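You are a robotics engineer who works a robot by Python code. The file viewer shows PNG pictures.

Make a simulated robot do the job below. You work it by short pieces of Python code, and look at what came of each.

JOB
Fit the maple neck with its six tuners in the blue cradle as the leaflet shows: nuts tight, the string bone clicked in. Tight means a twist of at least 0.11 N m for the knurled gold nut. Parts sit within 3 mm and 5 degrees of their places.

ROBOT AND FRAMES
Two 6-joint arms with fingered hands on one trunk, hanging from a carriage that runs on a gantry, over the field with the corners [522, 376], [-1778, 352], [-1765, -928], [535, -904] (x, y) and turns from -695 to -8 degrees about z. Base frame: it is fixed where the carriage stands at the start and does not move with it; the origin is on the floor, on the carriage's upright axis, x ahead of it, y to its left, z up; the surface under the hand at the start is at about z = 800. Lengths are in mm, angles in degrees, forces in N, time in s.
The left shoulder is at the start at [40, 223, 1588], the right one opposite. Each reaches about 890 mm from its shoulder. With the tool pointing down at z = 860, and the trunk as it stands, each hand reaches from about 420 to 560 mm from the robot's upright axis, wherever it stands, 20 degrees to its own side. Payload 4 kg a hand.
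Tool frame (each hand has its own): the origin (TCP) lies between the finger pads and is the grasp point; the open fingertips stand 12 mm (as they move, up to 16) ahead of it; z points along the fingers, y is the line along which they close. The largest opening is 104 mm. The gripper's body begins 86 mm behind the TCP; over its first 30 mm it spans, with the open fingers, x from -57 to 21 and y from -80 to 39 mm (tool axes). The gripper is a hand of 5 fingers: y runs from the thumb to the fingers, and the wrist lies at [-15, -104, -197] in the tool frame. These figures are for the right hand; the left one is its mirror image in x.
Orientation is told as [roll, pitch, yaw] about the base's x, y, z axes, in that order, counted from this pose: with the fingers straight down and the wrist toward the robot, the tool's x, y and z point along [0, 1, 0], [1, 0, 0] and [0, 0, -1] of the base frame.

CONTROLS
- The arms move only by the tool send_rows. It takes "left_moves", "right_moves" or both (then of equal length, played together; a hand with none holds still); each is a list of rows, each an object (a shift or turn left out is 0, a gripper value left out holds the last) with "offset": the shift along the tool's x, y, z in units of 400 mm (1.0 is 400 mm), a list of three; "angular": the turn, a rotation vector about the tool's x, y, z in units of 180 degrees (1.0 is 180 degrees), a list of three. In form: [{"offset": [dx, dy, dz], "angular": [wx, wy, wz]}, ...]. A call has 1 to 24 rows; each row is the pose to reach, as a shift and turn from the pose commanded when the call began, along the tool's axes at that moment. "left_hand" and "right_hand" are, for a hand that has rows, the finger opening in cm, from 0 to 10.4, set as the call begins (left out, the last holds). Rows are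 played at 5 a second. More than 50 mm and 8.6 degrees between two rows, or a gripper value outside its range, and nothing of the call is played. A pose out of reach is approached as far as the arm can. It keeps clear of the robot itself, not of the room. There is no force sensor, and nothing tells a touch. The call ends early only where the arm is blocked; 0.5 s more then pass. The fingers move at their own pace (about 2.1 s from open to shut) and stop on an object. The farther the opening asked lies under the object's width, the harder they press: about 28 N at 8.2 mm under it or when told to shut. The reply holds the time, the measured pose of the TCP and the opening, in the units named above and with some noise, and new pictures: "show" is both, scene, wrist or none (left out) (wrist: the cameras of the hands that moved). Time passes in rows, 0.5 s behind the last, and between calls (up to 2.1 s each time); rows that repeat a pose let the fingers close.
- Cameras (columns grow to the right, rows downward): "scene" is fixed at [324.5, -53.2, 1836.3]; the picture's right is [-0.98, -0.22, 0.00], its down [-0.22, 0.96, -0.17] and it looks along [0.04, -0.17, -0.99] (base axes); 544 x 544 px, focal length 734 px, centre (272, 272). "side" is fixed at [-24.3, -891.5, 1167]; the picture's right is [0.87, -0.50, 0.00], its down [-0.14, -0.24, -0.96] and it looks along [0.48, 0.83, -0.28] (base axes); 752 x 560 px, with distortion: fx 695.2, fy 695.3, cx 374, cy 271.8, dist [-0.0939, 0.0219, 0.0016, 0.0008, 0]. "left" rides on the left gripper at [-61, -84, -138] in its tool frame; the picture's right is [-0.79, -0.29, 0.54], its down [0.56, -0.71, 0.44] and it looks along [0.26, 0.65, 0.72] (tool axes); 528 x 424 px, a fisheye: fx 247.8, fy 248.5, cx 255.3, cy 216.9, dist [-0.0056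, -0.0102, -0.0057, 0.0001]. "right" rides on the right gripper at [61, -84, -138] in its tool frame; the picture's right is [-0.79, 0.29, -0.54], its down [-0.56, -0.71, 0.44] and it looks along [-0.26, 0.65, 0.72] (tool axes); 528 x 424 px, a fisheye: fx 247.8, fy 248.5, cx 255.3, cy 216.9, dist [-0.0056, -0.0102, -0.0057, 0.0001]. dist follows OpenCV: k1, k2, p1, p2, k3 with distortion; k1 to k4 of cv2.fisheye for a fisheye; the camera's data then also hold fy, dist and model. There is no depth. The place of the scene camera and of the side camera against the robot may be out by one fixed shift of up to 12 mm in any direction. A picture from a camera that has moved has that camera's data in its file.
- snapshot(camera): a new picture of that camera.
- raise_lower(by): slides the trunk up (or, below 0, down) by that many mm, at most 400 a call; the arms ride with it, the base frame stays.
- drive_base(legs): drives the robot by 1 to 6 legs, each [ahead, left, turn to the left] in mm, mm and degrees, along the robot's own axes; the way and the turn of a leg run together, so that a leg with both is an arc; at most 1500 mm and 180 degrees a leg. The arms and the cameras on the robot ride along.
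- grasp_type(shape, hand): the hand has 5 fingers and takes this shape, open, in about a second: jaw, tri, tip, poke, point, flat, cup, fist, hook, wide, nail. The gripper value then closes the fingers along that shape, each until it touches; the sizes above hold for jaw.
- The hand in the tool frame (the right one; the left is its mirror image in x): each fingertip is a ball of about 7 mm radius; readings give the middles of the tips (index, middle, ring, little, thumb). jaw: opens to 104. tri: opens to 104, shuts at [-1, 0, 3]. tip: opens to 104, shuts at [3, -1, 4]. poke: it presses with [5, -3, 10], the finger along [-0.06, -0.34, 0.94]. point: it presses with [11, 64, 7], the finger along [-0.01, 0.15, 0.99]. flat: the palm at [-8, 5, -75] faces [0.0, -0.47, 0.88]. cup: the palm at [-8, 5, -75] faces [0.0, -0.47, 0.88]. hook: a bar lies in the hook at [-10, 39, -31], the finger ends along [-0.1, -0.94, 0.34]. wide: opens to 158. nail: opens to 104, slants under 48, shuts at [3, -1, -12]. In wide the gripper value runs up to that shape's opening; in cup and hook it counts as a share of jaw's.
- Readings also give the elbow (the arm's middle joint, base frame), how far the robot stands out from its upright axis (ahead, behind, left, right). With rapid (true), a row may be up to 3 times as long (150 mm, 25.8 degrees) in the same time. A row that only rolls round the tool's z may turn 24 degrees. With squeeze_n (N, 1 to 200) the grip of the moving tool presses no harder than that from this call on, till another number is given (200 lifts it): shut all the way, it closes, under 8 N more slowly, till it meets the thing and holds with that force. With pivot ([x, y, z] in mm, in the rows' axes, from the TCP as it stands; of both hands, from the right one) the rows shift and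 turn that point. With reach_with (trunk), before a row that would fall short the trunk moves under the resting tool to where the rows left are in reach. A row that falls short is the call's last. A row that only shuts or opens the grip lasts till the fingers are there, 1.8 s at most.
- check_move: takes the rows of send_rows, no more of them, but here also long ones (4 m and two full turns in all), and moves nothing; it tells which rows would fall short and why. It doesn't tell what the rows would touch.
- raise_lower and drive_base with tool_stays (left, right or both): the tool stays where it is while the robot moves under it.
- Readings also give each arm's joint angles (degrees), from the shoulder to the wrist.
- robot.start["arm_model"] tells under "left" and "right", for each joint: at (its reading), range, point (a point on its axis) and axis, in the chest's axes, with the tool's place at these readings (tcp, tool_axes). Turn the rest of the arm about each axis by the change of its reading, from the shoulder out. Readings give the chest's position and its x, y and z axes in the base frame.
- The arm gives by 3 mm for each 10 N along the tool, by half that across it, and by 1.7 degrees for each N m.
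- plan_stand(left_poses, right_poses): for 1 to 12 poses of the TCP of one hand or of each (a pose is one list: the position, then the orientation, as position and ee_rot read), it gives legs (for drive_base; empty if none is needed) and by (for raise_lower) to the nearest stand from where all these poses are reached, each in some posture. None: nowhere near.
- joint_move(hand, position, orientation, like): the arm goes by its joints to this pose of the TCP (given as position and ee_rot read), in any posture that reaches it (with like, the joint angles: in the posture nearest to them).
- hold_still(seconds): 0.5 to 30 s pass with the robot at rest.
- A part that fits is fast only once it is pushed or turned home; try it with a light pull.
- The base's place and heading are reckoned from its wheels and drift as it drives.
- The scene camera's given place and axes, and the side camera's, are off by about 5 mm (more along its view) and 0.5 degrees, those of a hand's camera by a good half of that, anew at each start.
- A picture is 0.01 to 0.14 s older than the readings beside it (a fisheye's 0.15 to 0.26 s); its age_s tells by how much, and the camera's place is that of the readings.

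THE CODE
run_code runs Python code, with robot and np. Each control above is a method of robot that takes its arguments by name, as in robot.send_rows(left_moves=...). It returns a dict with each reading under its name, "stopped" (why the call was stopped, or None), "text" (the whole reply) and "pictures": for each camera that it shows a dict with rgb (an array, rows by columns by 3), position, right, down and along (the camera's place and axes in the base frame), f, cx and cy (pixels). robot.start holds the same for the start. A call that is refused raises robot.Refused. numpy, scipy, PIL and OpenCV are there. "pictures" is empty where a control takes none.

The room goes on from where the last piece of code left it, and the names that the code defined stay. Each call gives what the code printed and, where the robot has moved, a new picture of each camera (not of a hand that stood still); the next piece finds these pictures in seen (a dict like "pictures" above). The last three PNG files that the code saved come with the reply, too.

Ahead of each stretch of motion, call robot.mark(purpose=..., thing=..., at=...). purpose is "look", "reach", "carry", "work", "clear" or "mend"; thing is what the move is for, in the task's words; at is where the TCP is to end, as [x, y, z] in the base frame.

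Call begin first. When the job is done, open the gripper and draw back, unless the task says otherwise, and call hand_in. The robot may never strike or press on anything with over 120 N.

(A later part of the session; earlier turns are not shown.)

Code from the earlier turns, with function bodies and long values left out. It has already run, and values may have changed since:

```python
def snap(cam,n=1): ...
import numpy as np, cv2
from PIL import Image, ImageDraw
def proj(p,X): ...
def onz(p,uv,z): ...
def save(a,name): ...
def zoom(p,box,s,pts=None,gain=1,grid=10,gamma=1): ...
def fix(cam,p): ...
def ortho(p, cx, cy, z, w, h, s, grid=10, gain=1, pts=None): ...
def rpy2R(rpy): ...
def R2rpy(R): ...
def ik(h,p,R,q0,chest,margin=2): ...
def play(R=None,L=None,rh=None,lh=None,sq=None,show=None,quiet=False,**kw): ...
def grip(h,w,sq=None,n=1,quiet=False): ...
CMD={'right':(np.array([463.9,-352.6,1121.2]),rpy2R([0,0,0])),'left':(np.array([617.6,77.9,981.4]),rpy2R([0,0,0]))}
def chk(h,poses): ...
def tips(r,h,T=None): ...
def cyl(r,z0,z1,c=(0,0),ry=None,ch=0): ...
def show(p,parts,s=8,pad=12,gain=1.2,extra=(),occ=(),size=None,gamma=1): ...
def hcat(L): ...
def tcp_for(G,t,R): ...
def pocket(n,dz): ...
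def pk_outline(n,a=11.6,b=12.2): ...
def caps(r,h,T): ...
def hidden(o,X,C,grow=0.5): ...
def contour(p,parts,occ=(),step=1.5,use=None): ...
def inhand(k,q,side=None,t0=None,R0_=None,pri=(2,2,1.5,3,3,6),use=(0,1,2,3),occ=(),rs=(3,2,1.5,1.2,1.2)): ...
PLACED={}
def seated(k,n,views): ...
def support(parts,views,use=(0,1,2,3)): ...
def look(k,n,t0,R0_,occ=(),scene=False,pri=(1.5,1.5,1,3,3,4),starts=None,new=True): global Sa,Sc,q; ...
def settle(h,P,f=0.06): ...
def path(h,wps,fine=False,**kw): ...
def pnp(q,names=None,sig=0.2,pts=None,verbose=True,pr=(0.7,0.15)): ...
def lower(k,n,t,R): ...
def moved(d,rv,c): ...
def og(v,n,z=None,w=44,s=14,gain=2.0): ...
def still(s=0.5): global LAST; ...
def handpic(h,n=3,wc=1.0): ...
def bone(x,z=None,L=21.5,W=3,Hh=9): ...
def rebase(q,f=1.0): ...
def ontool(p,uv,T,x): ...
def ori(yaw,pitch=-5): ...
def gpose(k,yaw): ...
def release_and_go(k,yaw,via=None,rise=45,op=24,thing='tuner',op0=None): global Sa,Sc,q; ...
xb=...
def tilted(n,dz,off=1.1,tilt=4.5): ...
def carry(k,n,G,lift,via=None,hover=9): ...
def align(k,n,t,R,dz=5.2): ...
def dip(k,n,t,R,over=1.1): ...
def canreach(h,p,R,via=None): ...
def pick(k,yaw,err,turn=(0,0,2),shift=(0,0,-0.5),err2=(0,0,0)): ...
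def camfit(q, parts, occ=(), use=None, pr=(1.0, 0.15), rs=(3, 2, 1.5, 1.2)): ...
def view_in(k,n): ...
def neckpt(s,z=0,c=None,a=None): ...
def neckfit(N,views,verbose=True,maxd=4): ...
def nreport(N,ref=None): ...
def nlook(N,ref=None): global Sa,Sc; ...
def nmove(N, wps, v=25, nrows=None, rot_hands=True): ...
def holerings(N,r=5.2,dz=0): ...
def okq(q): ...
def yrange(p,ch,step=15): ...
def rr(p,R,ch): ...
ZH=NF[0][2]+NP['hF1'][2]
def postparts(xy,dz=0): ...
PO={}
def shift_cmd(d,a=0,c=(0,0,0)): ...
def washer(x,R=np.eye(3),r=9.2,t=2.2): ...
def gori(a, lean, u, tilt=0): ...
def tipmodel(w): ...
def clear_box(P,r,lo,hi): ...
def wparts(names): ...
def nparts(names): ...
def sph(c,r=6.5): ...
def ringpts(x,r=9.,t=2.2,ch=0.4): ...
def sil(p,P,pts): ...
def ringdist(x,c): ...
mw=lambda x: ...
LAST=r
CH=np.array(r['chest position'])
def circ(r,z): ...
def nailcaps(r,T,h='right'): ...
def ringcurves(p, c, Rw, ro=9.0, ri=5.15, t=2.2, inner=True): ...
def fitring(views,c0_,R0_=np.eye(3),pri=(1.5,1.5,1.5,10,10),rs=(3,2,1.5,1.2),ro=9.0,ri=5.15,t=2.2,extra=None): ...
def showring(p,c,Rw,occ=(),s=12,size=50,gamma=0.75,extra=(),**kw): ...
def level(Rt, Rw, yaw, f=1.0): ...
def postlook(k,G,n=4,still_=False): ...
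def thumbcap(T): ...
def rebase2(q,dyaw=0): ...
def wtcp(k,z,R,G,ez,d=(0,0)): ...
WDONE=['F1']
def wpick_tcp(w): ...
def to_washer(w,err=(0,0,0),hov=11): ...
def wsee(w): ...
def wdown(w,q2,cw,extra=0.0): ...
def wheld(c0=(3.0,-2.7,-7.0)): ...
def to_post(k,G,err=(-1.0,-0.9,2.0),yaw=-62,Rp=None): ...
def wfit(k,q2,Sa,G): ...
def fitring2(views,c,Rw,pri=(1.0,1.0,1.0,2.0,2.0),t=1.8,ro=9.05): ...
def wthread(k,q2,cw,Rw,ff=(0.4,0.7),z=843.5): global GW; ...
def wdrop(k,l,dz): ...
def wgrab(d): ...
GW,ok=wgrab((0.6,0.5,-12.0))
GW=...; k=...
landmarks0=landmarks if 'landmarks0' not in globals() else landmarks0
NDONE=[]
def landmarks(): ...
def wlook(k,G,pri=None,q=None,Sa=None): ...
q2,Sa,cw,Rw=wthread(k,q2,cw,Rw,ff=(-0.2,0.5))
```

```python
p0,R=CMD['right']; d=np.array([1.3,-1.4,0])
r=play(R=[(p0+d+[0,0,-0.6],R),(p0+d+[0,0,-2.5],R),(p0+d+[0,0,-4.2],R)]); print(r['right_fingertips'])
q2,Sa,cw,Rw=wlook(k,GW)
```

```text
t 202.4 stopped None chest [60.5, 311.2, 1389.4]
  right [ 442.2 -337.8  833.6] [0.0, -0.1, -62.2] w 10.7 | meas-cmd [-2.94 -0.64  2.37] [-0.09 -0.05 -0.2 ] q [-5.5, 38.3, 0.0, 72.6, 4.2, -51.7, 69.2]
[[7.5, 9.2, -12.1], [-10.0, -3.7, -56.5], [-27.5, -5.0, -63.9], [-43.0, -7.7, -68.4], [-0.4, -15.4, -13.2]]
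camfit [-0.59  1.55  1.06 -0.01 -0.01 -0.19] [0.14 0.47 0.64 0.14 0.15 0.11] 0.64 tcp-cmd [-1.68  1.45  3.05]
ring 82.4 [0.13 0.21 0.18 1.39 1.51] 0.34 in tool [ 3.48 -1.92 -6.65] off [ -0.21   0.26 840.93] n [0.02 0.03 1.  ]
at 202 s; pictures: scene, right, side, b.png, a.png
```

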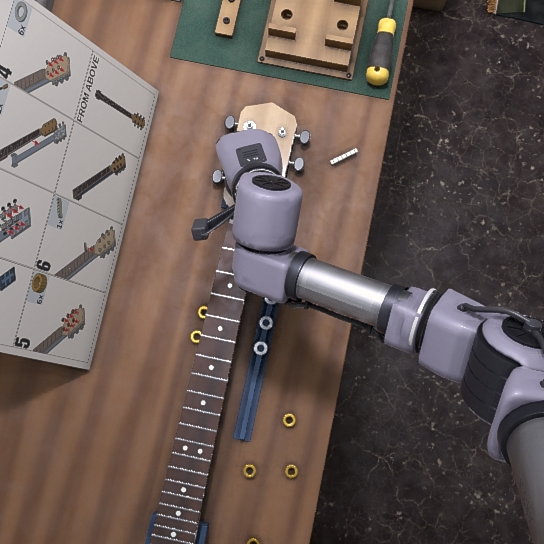

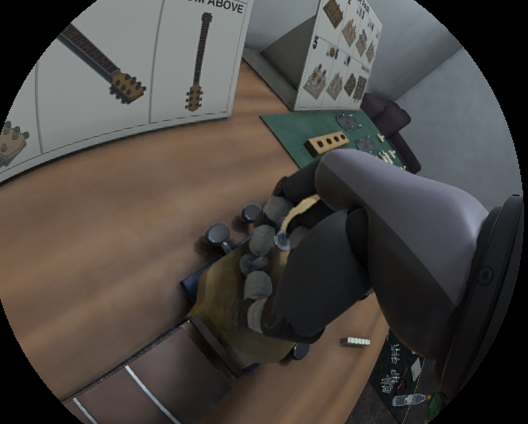

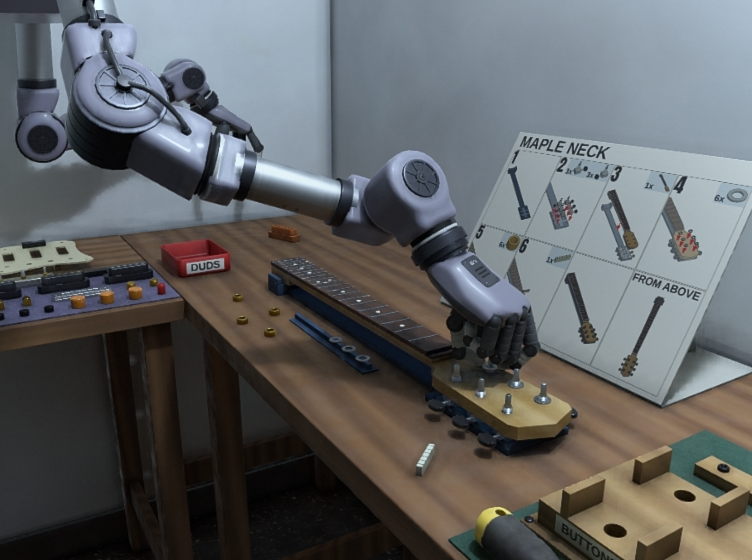

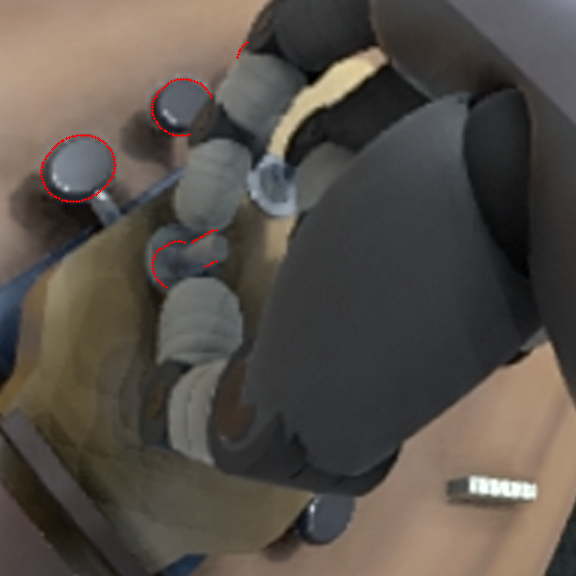

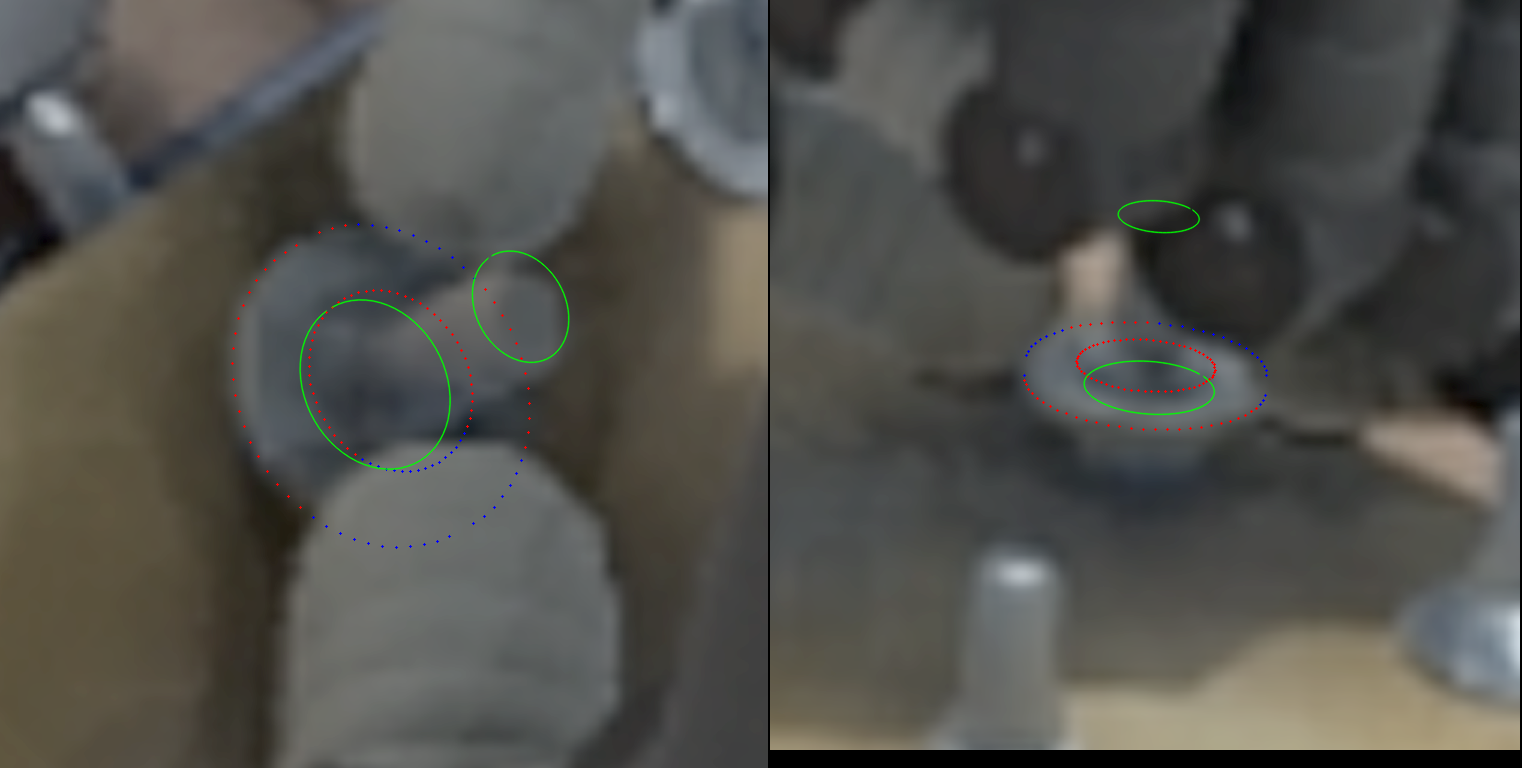

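```python
def wlies(k):
    Sa=fix('side',snap('side',6)); cw=np.r_[PO[k],ZH+1.5]
    (cw2,Rw2),x,sd,rms=fitring([(Sa,[('c',np.r_[PO[k],838],np.r_[PO[k],852],3.5)],False)],cw,pri=(0.4,0.4,2,5,5),t=1.8); print('lies',k,x,round(rms,2))
    uv=proj(Sa,[422,-375,840]); save(zoom(Sa,(uv[0]-65,uv[1]-35,uv[0]+65,uv[1]+35),9,gamma=0.8,grid=0),'c.png')
def wrelease(l=(0,0),dz=-1.2):
    p0,R=CMD['right']; d=np.r_[l,0]
    if dz<-2: r=play(R=[(p0+d+[0,0,-0.6],R),(p0+d+[0,0,dz*0.6],R),(p0+d+[0,0,dz],R)],quiet=True)
    else: r=play(R=[(p0+d+[0,0,dz],R)],quiet=True)
    p0,R=CMD['right']
    robot.mark(purpose='clear',thing='washer',at=(p0+[0,0,30]).tolist())
    r=play(R=[(p0,R),(p0,R),(p0+[0,0,3],R),(p0+[0,0,12],R),(p0+[0,0,23],R),(p0+[0,0,30],R)],rh=24,quiet=True)
wrelease(); WDONE.append(k)
q2,cw=to_washer('w3',err=(-2.0,0.0,0.0)); wlies(k)
```

```text
t 208.2 stopped None chest [60.5, 311.2, 1389.4]
  right [ 360.7 -115.3  817.3] [0.1, -0.1, -102.8] w 23.3 | meas-cmd [ 0.17 -0.37  1.5 ] [-0.12 -0.08  0.2 ] q [-11.7, 7.6, 0.0, 93.9, -28.6, -91.5, 105.4]
12 [[8.5, 17.7, -12.5], [-9.6, -4.1, -47.0], [-26.3, -6.4, -54.3], [-41.8, -10.0, -61.7], [0.0, -20.4, -13.0]]
pnp 4 [-0.6  -0.93 -0.86 -0.23  0.   -0.01] rms 0.10 tcp-cmd [-0.38 -0.87 -0.11]
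washer [0.56 0.16] [0.1 0.1] 0.51
tips [ 364.47 -134.88  828.3 ] [364.69 -95.84 828.58] to go [ -1.62   0.87 -10.89] [   0.14   -0.31 -102.9 ]
lies F3 [-0.13  0.1  -0.77 -0.29 -0.39] 0.19
at 208 s; pictures: scene, right, side, a.png, c.png
```

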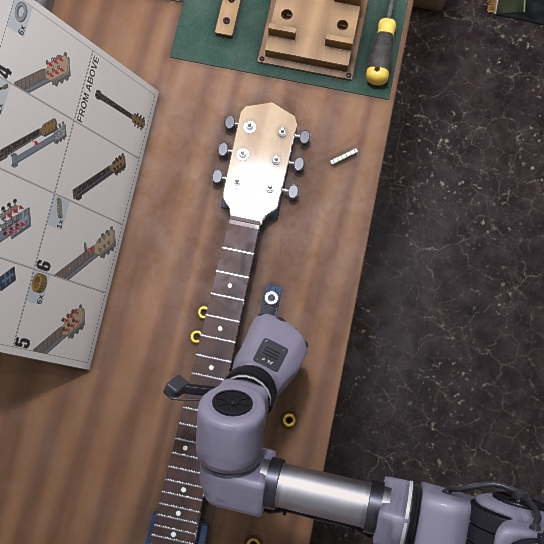

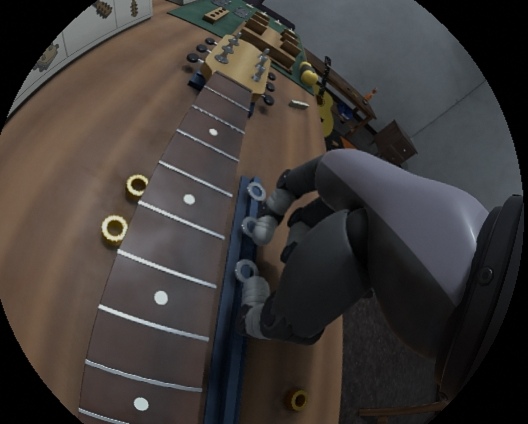

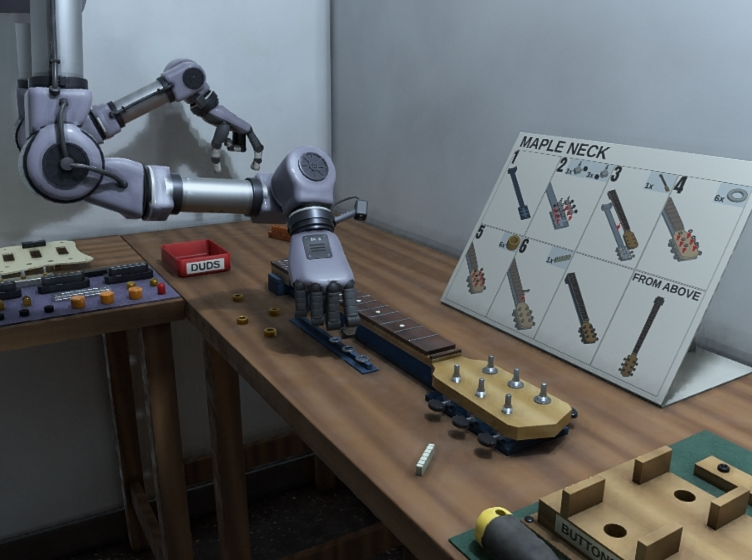

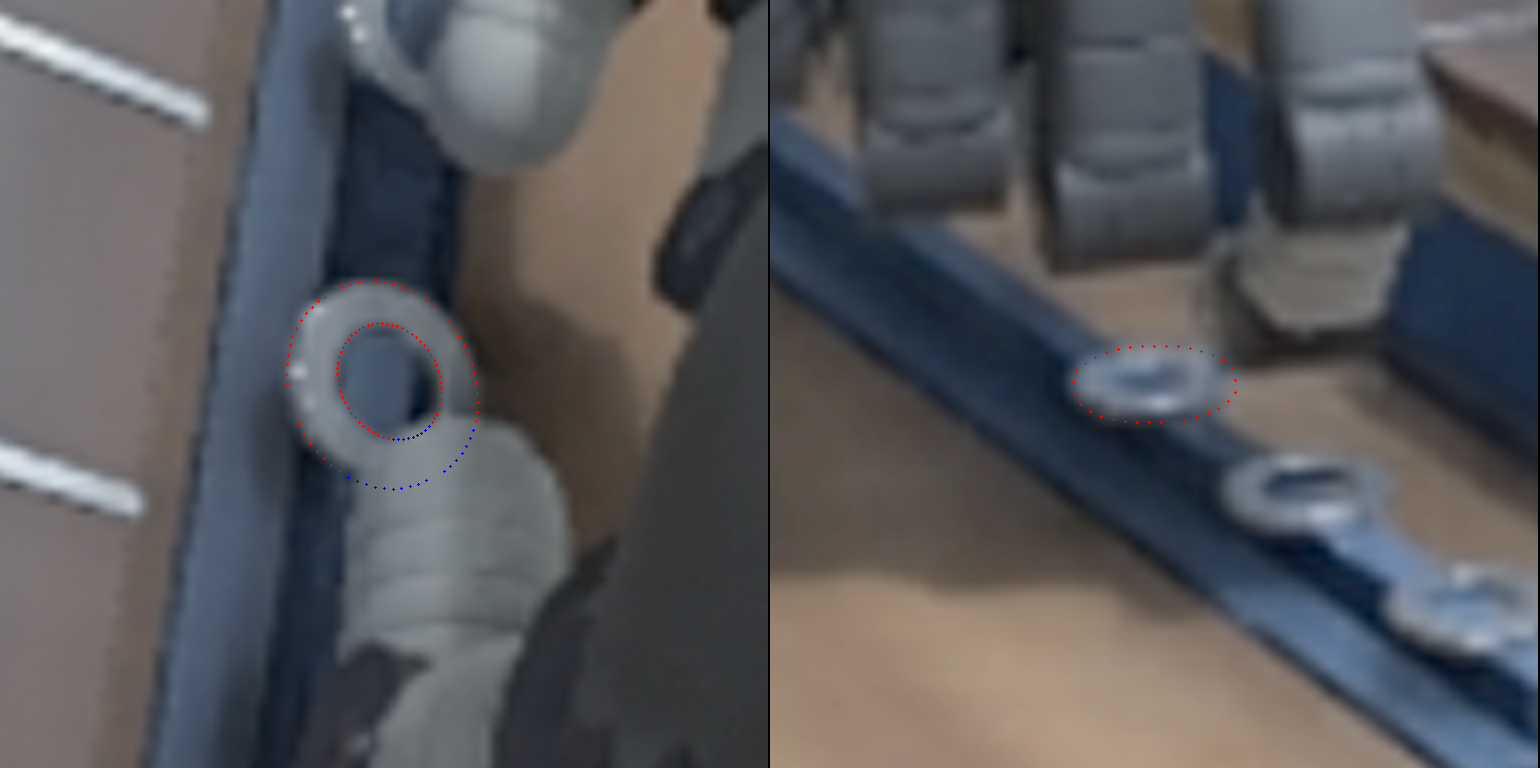

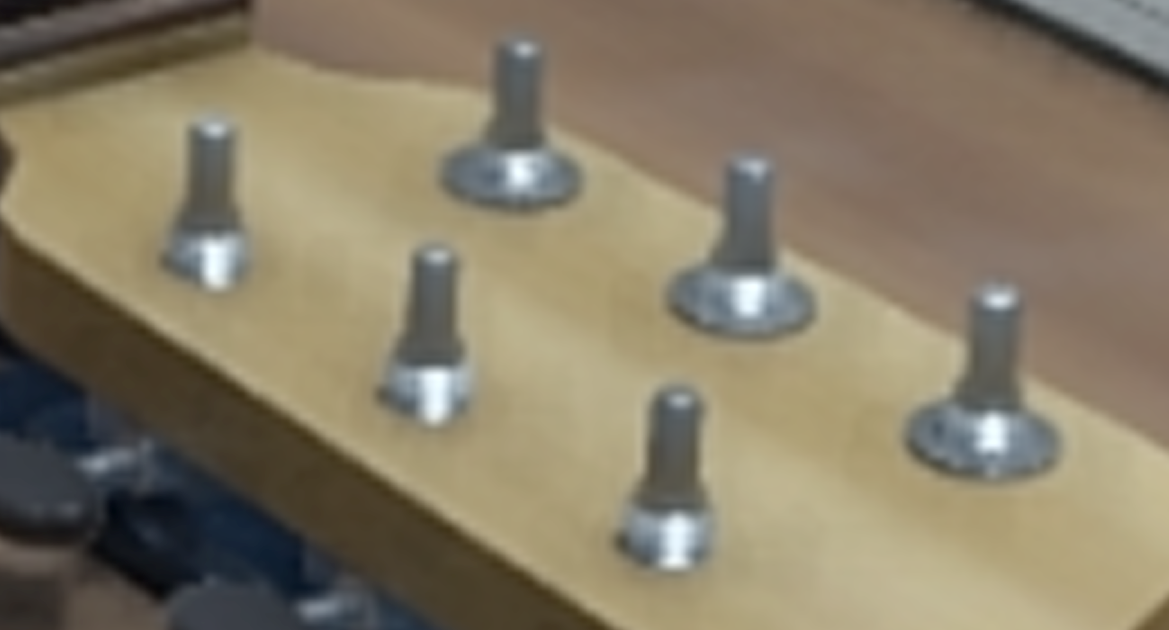

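```python
GW,ok=wgrab((-1.1,-0.2,-12.8)); print(ok)
if ok:
    k='N1'; GW=(GW[0]+[0.4,-0.4,0.0],rpy2R([0,0,0]).T); q2,Sa,cw,Rw=to_post(k,GW,err=(-1.5,0.0,1.2))
```

```text
t 209.3 stopped None chest [60.5, 311.1, 1389.4]
  right [ 358.1 -115.5  805.8] [0.2, -0.2, -102.8] w 24.1 | meas-cmd [-1.33 -0.37  2.8 ] [-0.24 -0.15  0.2 ] q [-11.8, 7.5, 0.0, 91.8, -28.7, -89.5, 106.5]
[[8.5, 17.7, -12.5], [-9.6, -4.1, -47.0], [-26.3, -6.4, -54.3], [-41.8, -10.0, -61.7], [0.0, -20.4, -13.0]]
t 210.6 stopped None chest [60.5, 311.1, 1389.4]
  right [ 358.  -115.5  805.4] [0.1, -0.1, -102.8] w 13.3 | meas-cmd [-1.43 -0.37  2.4 ] [-0.12 -0.08  0.2 ] q [-11.8, 7.5, 0.0, 91.8, -28.7, -89.5, 106.5]
[[6.9, 10.6, -12.3], [0.4, -15.9, -13.6]] tips apart 27.3
held [ 0.47 -0.92  0.2   1.69  4.04] [0.47 0.48 0.84 2.48 1.71] 0.53 in tool [ 3.96 -1.2  -7.7 ]
True
t 214.1 stopped None chest [60.5, 311.1, 1389.4]
  right [ 395.5 -422.5  853.4] [0.0, 0.0, -62.1] w 0.0 | meas-cmd [-1.47 -1.35  2.8 ] [ 0.   0.  -0.1] q [-11.7, 49.5, 0.0, 67.5, 17.8, -42.3, 66.7]
15 [[6.7, 3.0, -12.2], [-9.9, -3.8, -51.1], [-26.0, -7.1, -58.8], [-41.4, -10.3, -65.3], [0.2, -7.1, -12.3]]
camfit [-0.54 -0.5  -0.44 -0.19 -0.16 -0.12] [0.05 0.06 0.13 0.09 0.07 0.03] 0.76 tcp-cmd [-1.58 -1.19  1.37]
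ring 21.0 [0.64 0.41 0.25 1.92 1.9 ] 0.41 in tool [ 2.92 -1.33 -8.82] off [ -1.23  -2.09 860.79] n [-0.02  0.    1.  ]
at 214 s; pictures: scene, right, side, b.png, a.png
```

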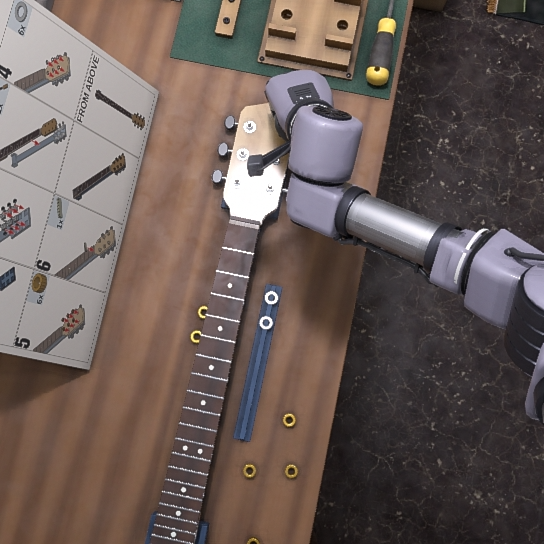

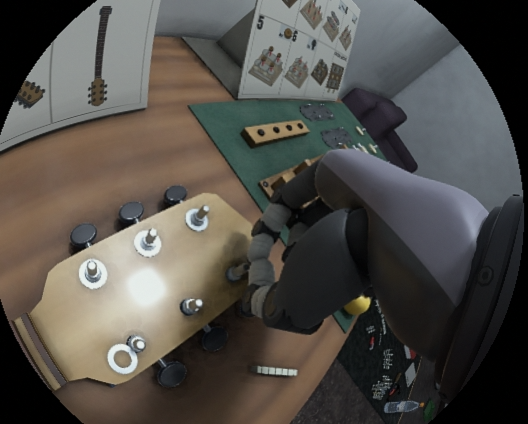

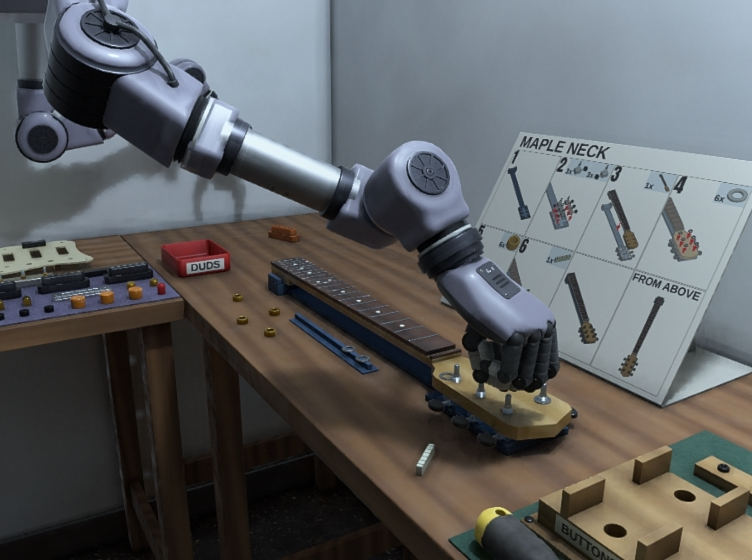

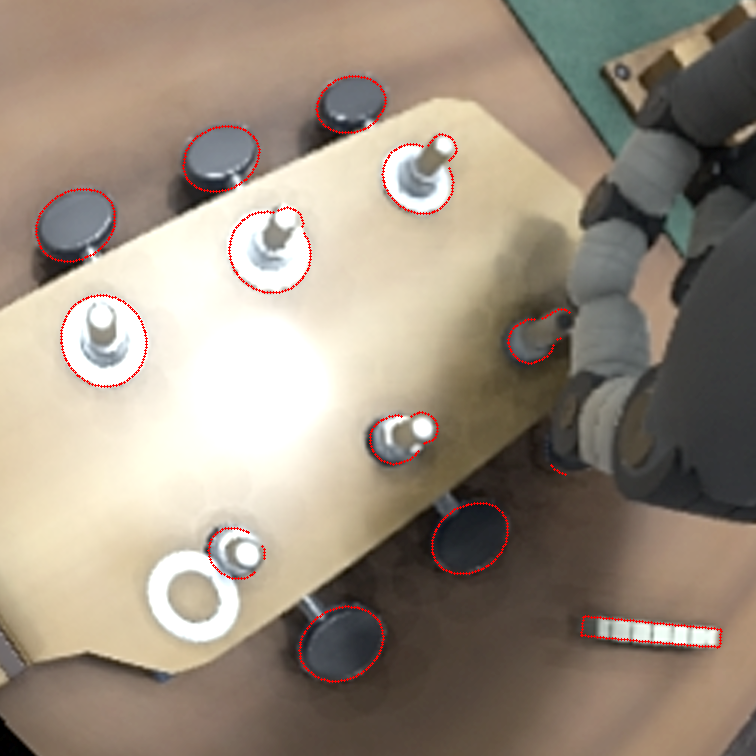

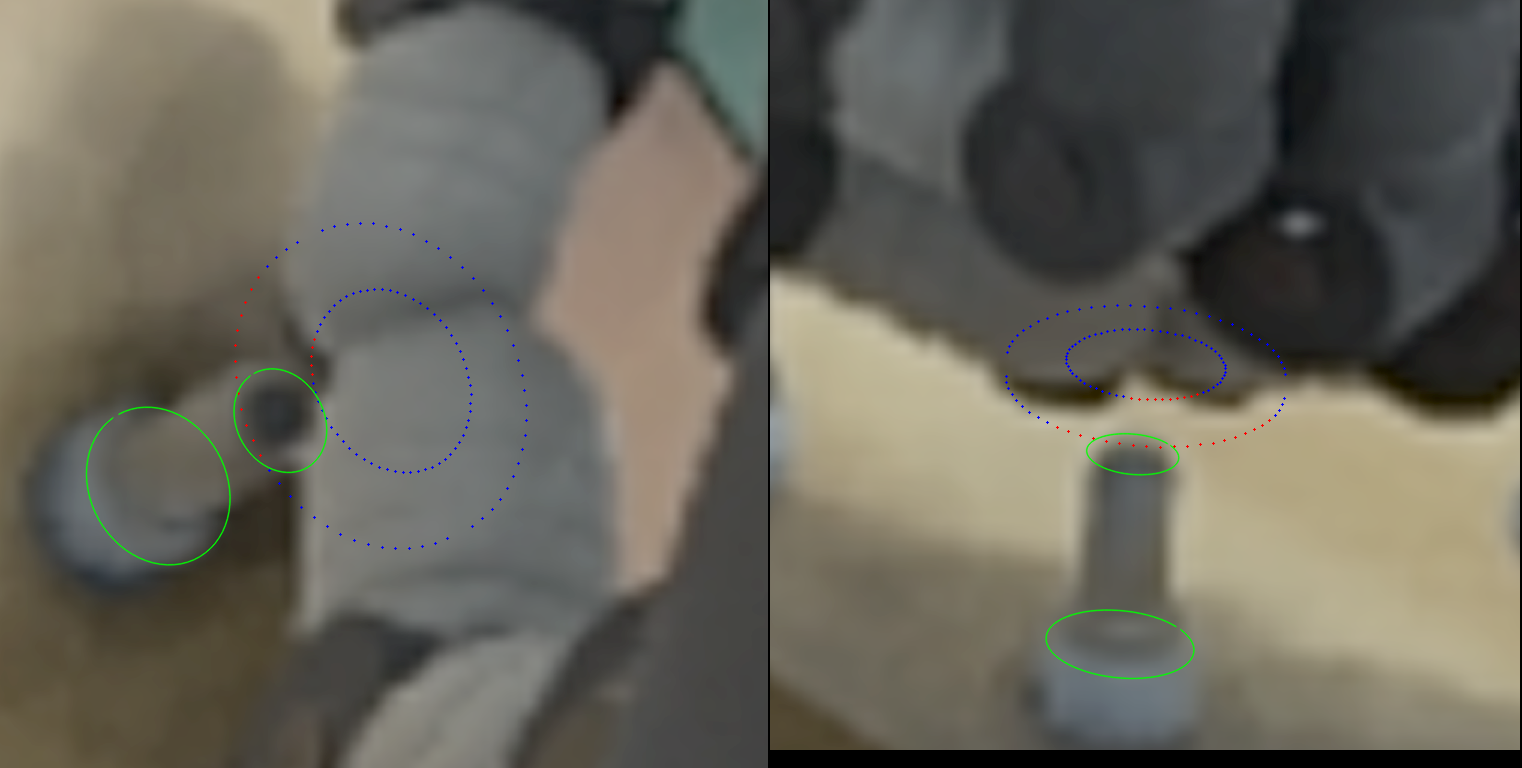

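```python
X=onz(q2,(122,359),ZH+1.3); print(X)
pc=[('c',np.r_[PO['N3'],837],np.r_[PO['N3'],852],5)]
(cw,Rw),x,sd,rms=fitring([(q2,pc,True),(Sa,pc,False)],X,pri=(2,2,0.5,1,1),t=1.8); print(cw,sd,rms,cw[:2]-PO['N3'],np.degrees(np.arctan2(*(PO['N3']-cw[:2])[::-1])))
WD2=cw.copy()
save(hcat([showring(q2,cw,Rw,pc,s=12,size=60),showring(Sa,cw,Rw,pc,s=15,size=48)]),'a.png')
save(ortho(q2,410,-330,ZH+0.3,140,110,8),'b.png')
```

```text
[ 395.16 -320.35  836.2 ]
[ 395.31 -320.56  835.75] [0.05 0.05 0.16 0.83 0.9 ] 0.30106033753196065 [-2.72 12.29] -77.52094937365723
at 214 s; pictures: a.png, b.png
```

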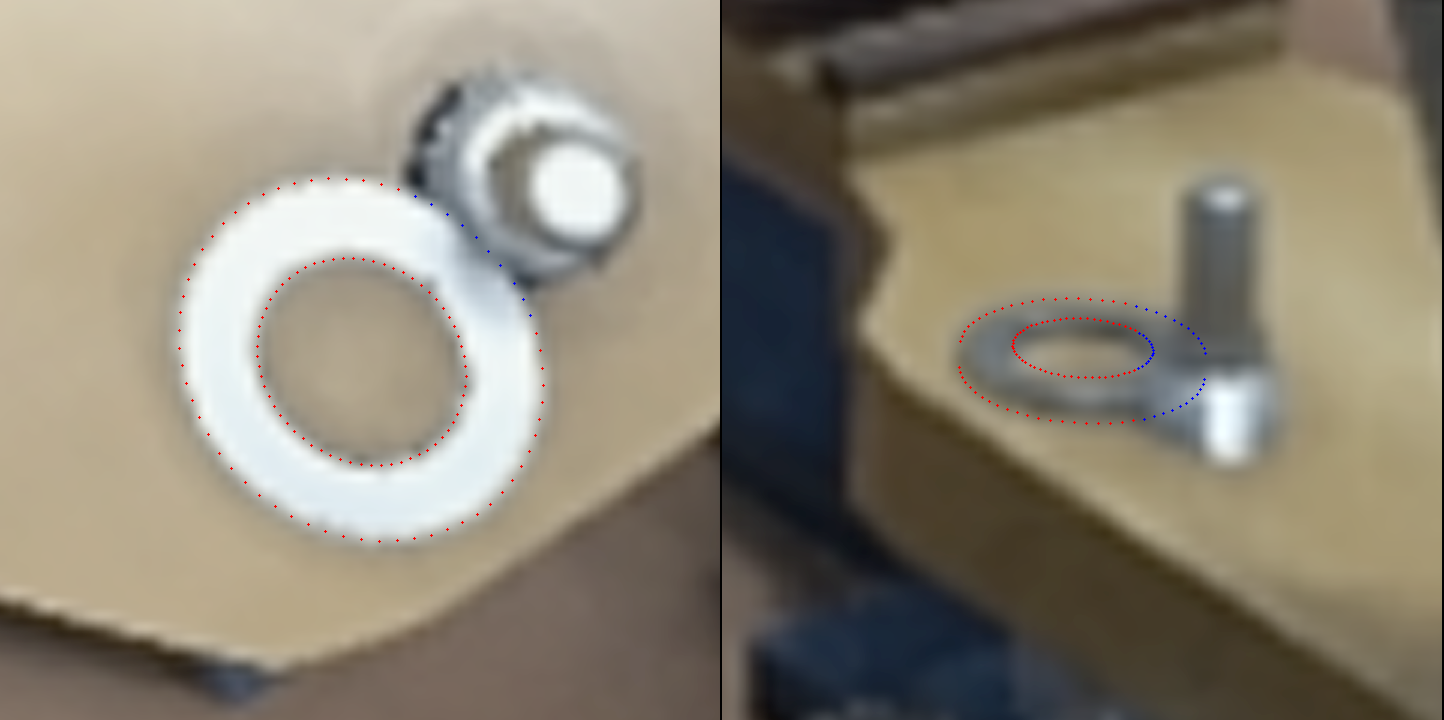

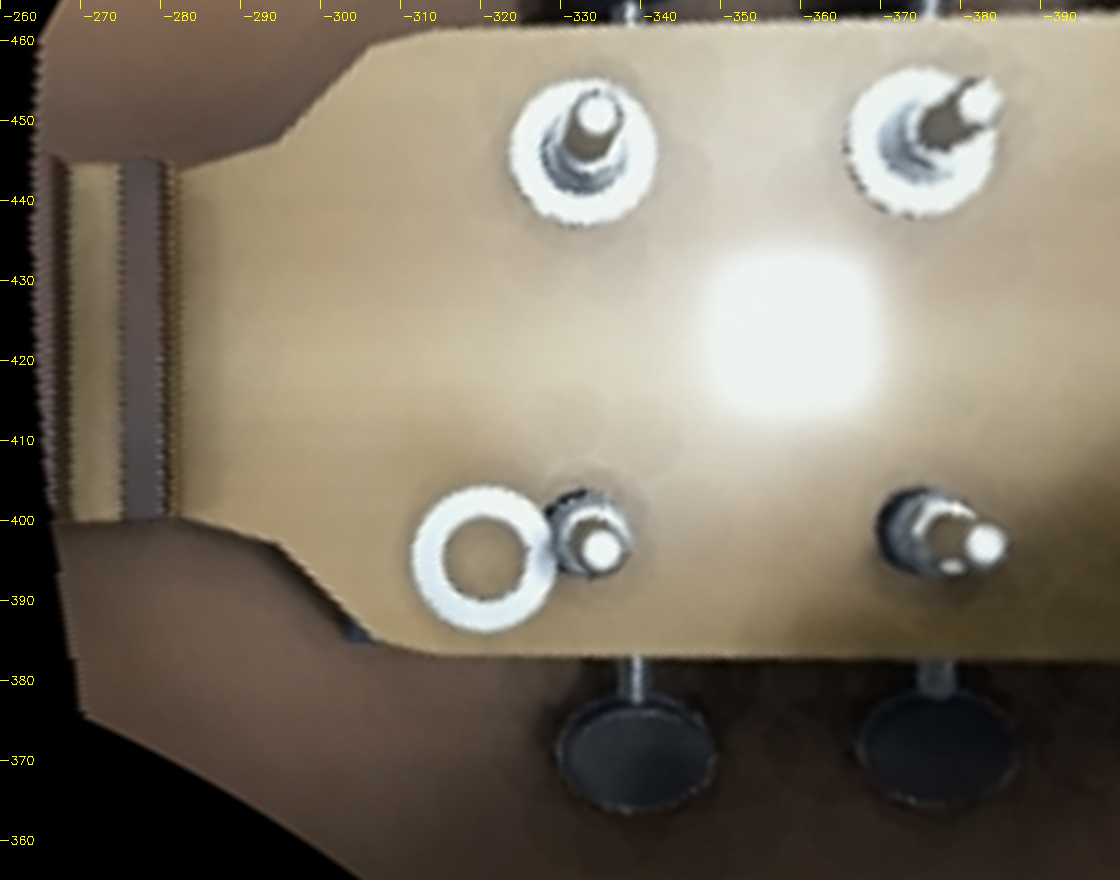

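```python
R3=rpy2R([0,0,-158]); CWN=np.array([3.0,-2.0,-7.0])
def nail_tcp(xy,zs,R,c=None): 
    p=np.r_[xy,0]-R@(CWN if c is None else c); p[2]=zs-7.3; return p
tg=nail_tcp(WD2[:2],ZH,R3); p0,R=CMD['right']; err=np.array([-1.5,-0.5,1.0])
robot.mark(purpose='mend',thing='washer',at=tg.tolist())
P=settle('right',path('right',[(p0+[0,8,10],rpy2R([0,0,-68])),(np.r_[tg[:2]+[0,-8],860]-err,rpy2R([0,0,-148])),(tg+[0,0,28]-err,R3),(tg+[0,0,9]-err,R3,8)],w=8.3)); c=chk('right',P); print(len(P),c)
qq=LAST['right_joint angles']
for p_,R_ in P[::2]:
    qq,e=ik('right',p_,R_,qq,CH); print(qq.round(0),round(e,1))
```

```text
16 every row is in reach
[-12.  49.   0.  69.  15. -46.  72.] 0.0
[ -8.  45.   0.  72.   9. -61.  86.] 0.0
[ -2.  41.   0.  71.   5. -74.  97.] 0.0
[  4.  37.   0.  67.   2. -86. 108.] 0.0
[ 10.  35.   0.  62.   2. -95. 119.] 0.0
[  16.   33.    0.   56.    4. -102.  131.] 0.0
[  21.   31.    0.   49.    6. -102.  138.] 0.0
[  22.   31.    0.   45.    4. -100.  138.] 0.0
at 214 s; pictures: scene, side
```

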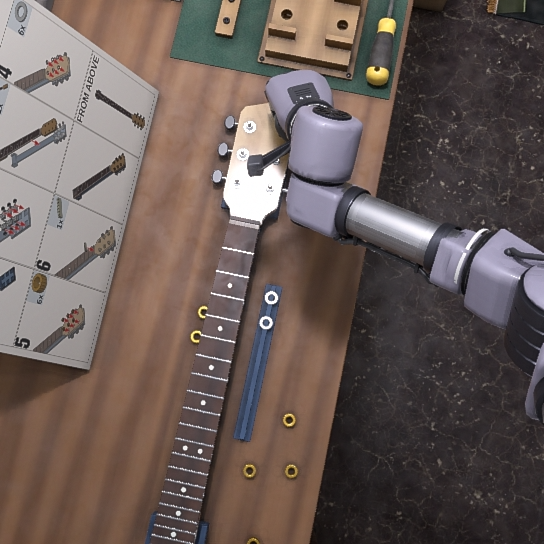

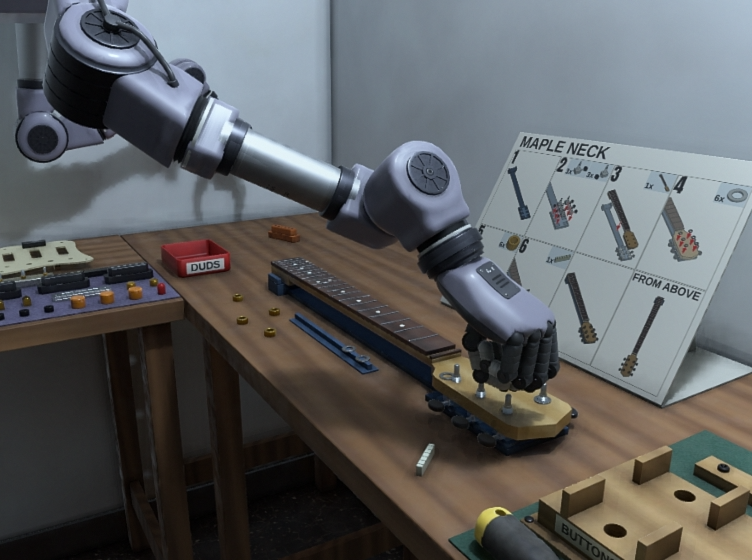

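```python
r=play(R=P,rh=24); print(r['right_fingertips'])
def dsee(c0,zs,R,pc=(),lm=True):
    q=handpic('right',4); Sa=fix('side',snap('side',6)); T=q['T']; occ=nailcaps(LAST,T)
    q2=camfit(q,landmarks(),occ+thumbcap(T)+[cyl(10,-1.5,1.5)+c0],pr=(1.5,0.15),rs=(4,3,2,1.5,1.2)); T=q2['T']; occ=nailcaps(LAST,T)+list(pc)
    (cw,Rw),x,sd,rms=fitring([(q2,occ,True)],c0,pri=(1.5,1.5,0.1,0.5,0.5),rs=(2,1.5,1.2),t=1.8); print('washer',x[:2],sd[:2],round(rms,2))
    tp=tips(LAST,'right',T); togo=nail_tcp(cw[:2],zs,R)-T[0]; print('tips',tp[0],tp[4],'to go',togo,R2rpy(T[1]))
    save(show(q2,landmarks(),s=3,occ=occ+thumbcap(T),gamma=0.8),'b.png')
    save(hcat([showring(q2,cw,Rw,occ,s=8,size=96,gamma=0.7),show(Sa,[sph(tp[0]),sph(tp[4],7.5)],s=12,size=64,gamma=0.7,extra=[circ(9,0)+cw])]),'a.png')
    return q2,Sa,togo
q2,Sa,togo=dsee(WD2,ZH,R3,pc)
```

```text
t 217.6 stopped None chest [60.4, 311.2, 1389.4]
  right [ 392.4 -317.5  837.7] [0.3, 0.0, -158.1] w 21.3 | meas-cmd [-1.43  0.53  2.1 ] [-0.28 -0.11 -0.1 ] q [21.1, 30.8, 0.0, 46.3, 4.7, -100.2, 137.9]
[[8.0, 17.4, -11.7], [-9.9, -4.0, -47.0], [-26.7, -6.8, -54.5], [-42.7, -10.1, -62.4], [0.3, -19.0, -12.6]]
camfit [-0.8   0.37  0.12 -0.11  0.   -0.28] [0.05 0.04 0.13 0.08 0.06 0.03] 0.73 tcp-cmd [-1.5   0.54  1.24]
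washer [-0.25  0.47] [0.1  0.11] 0.37
tips [ 379.11 -331.31  848.6 ] [ 410.09 -310.7   849.43] to go [-0.25 -0.56 -9.24] [   0.26   -0.05 -158.31]
at 218 s; pictures: scene, right, side, b.png, a.png
```

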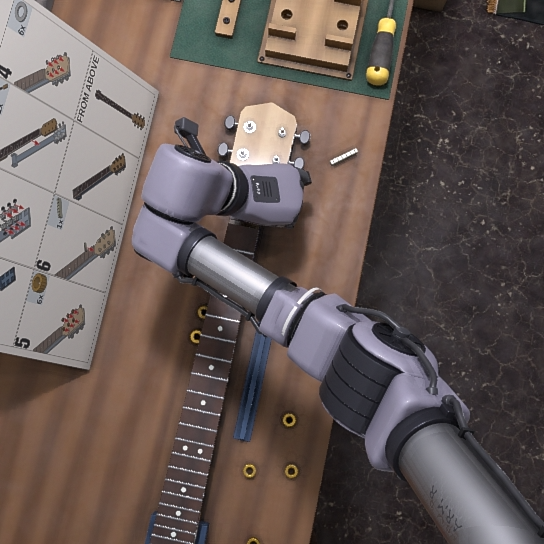

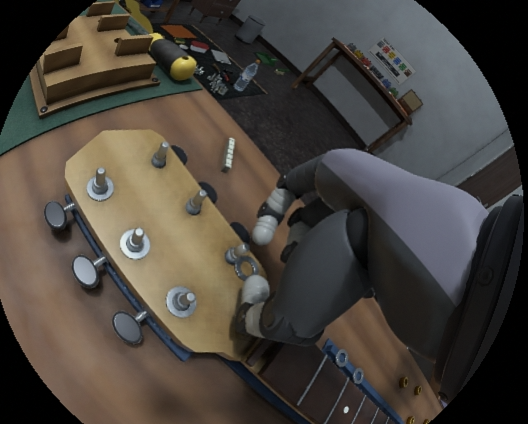

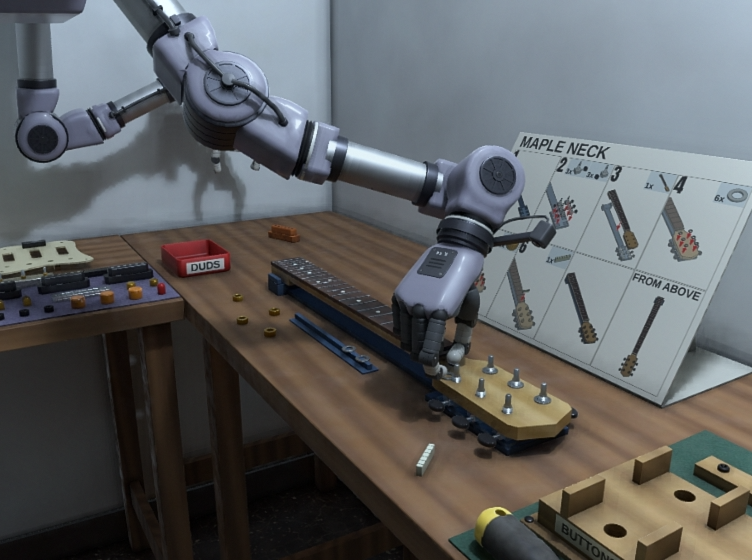

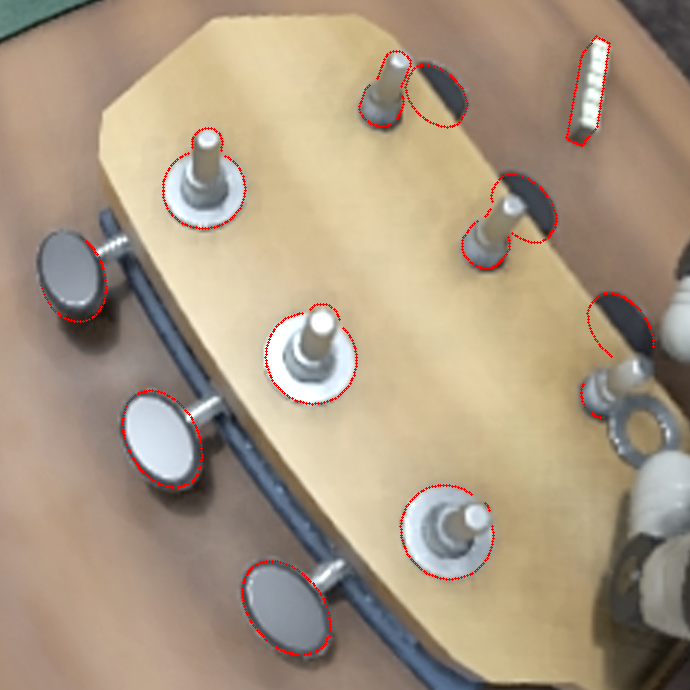

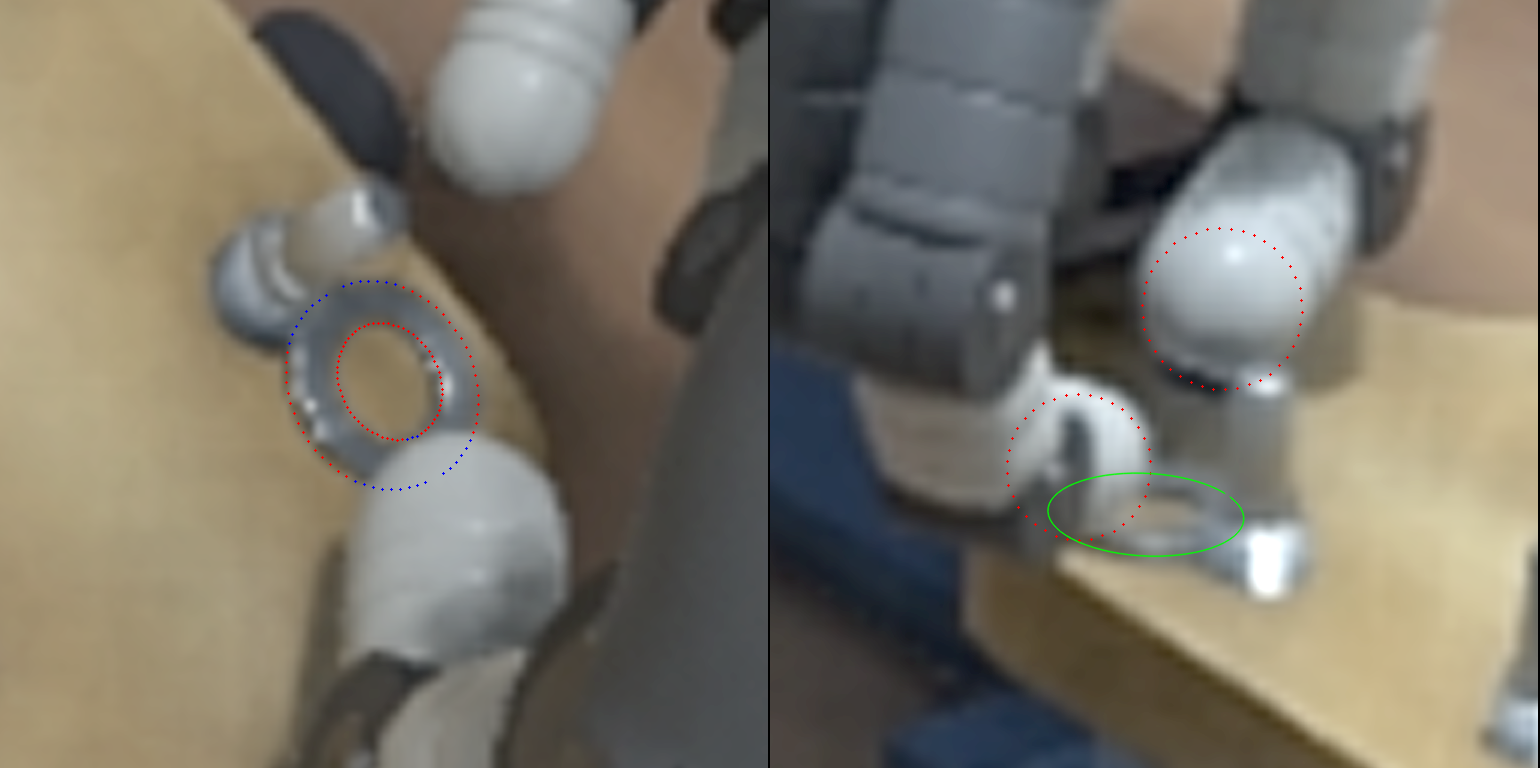

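```python
u=R3[:,1]*-1
d=togo+u*2.0+[0,0,-1.0]; print(d)
GW,ok=wgrab(d); print(ok)
```

```text
[  1.6    0.19 -10.24]
t 218.7 stopped None chest [60.5, 311.1, 1389.4]
  right [ 393.5 -319.   828.3] [0.4, -0.1, -158.1] w 23.9 | meas-cmd [-1.94 -1.15  2.94] [-0.41 -0.06 -0.1 ] q [22.9, 30.0, 0.0, 42.1, 3.4, -97.7, 137.7]
[[8.0, 17.4, -11.7], [-9.9, -4.0, -47.0], [-26.7, -6.8, -54.5], [-42.7, -10.1, -62.4], [0.2, -20.7, -13.1]]
t 220.0 stopped None chest [60.5, 310.9, 1389.4]
  right [ 393.4 -319.2  828.3] [0.4, -0.1, -158.1] w 12.6 | meas-cmd [-2.04 -1.35  2.94] [-0.41 -0.06 -0.1 ] q [22.9, 29.9, 0.0, 42.1, 3.4, -97.7, 137.7]
[[7.0, 12.1, -12.0], [-0.7, -15.4, -12.8]] tips apart 28.6
held [-0.52  0.27  0.12 -9.91 -7.72] [0.67 0.17 0.87 1.93 1.29] 0.51 in tool [ 2.86 -1.62 -7.62]
True
at 220 s; pictures: scene, right, side, a.png, b.png
```

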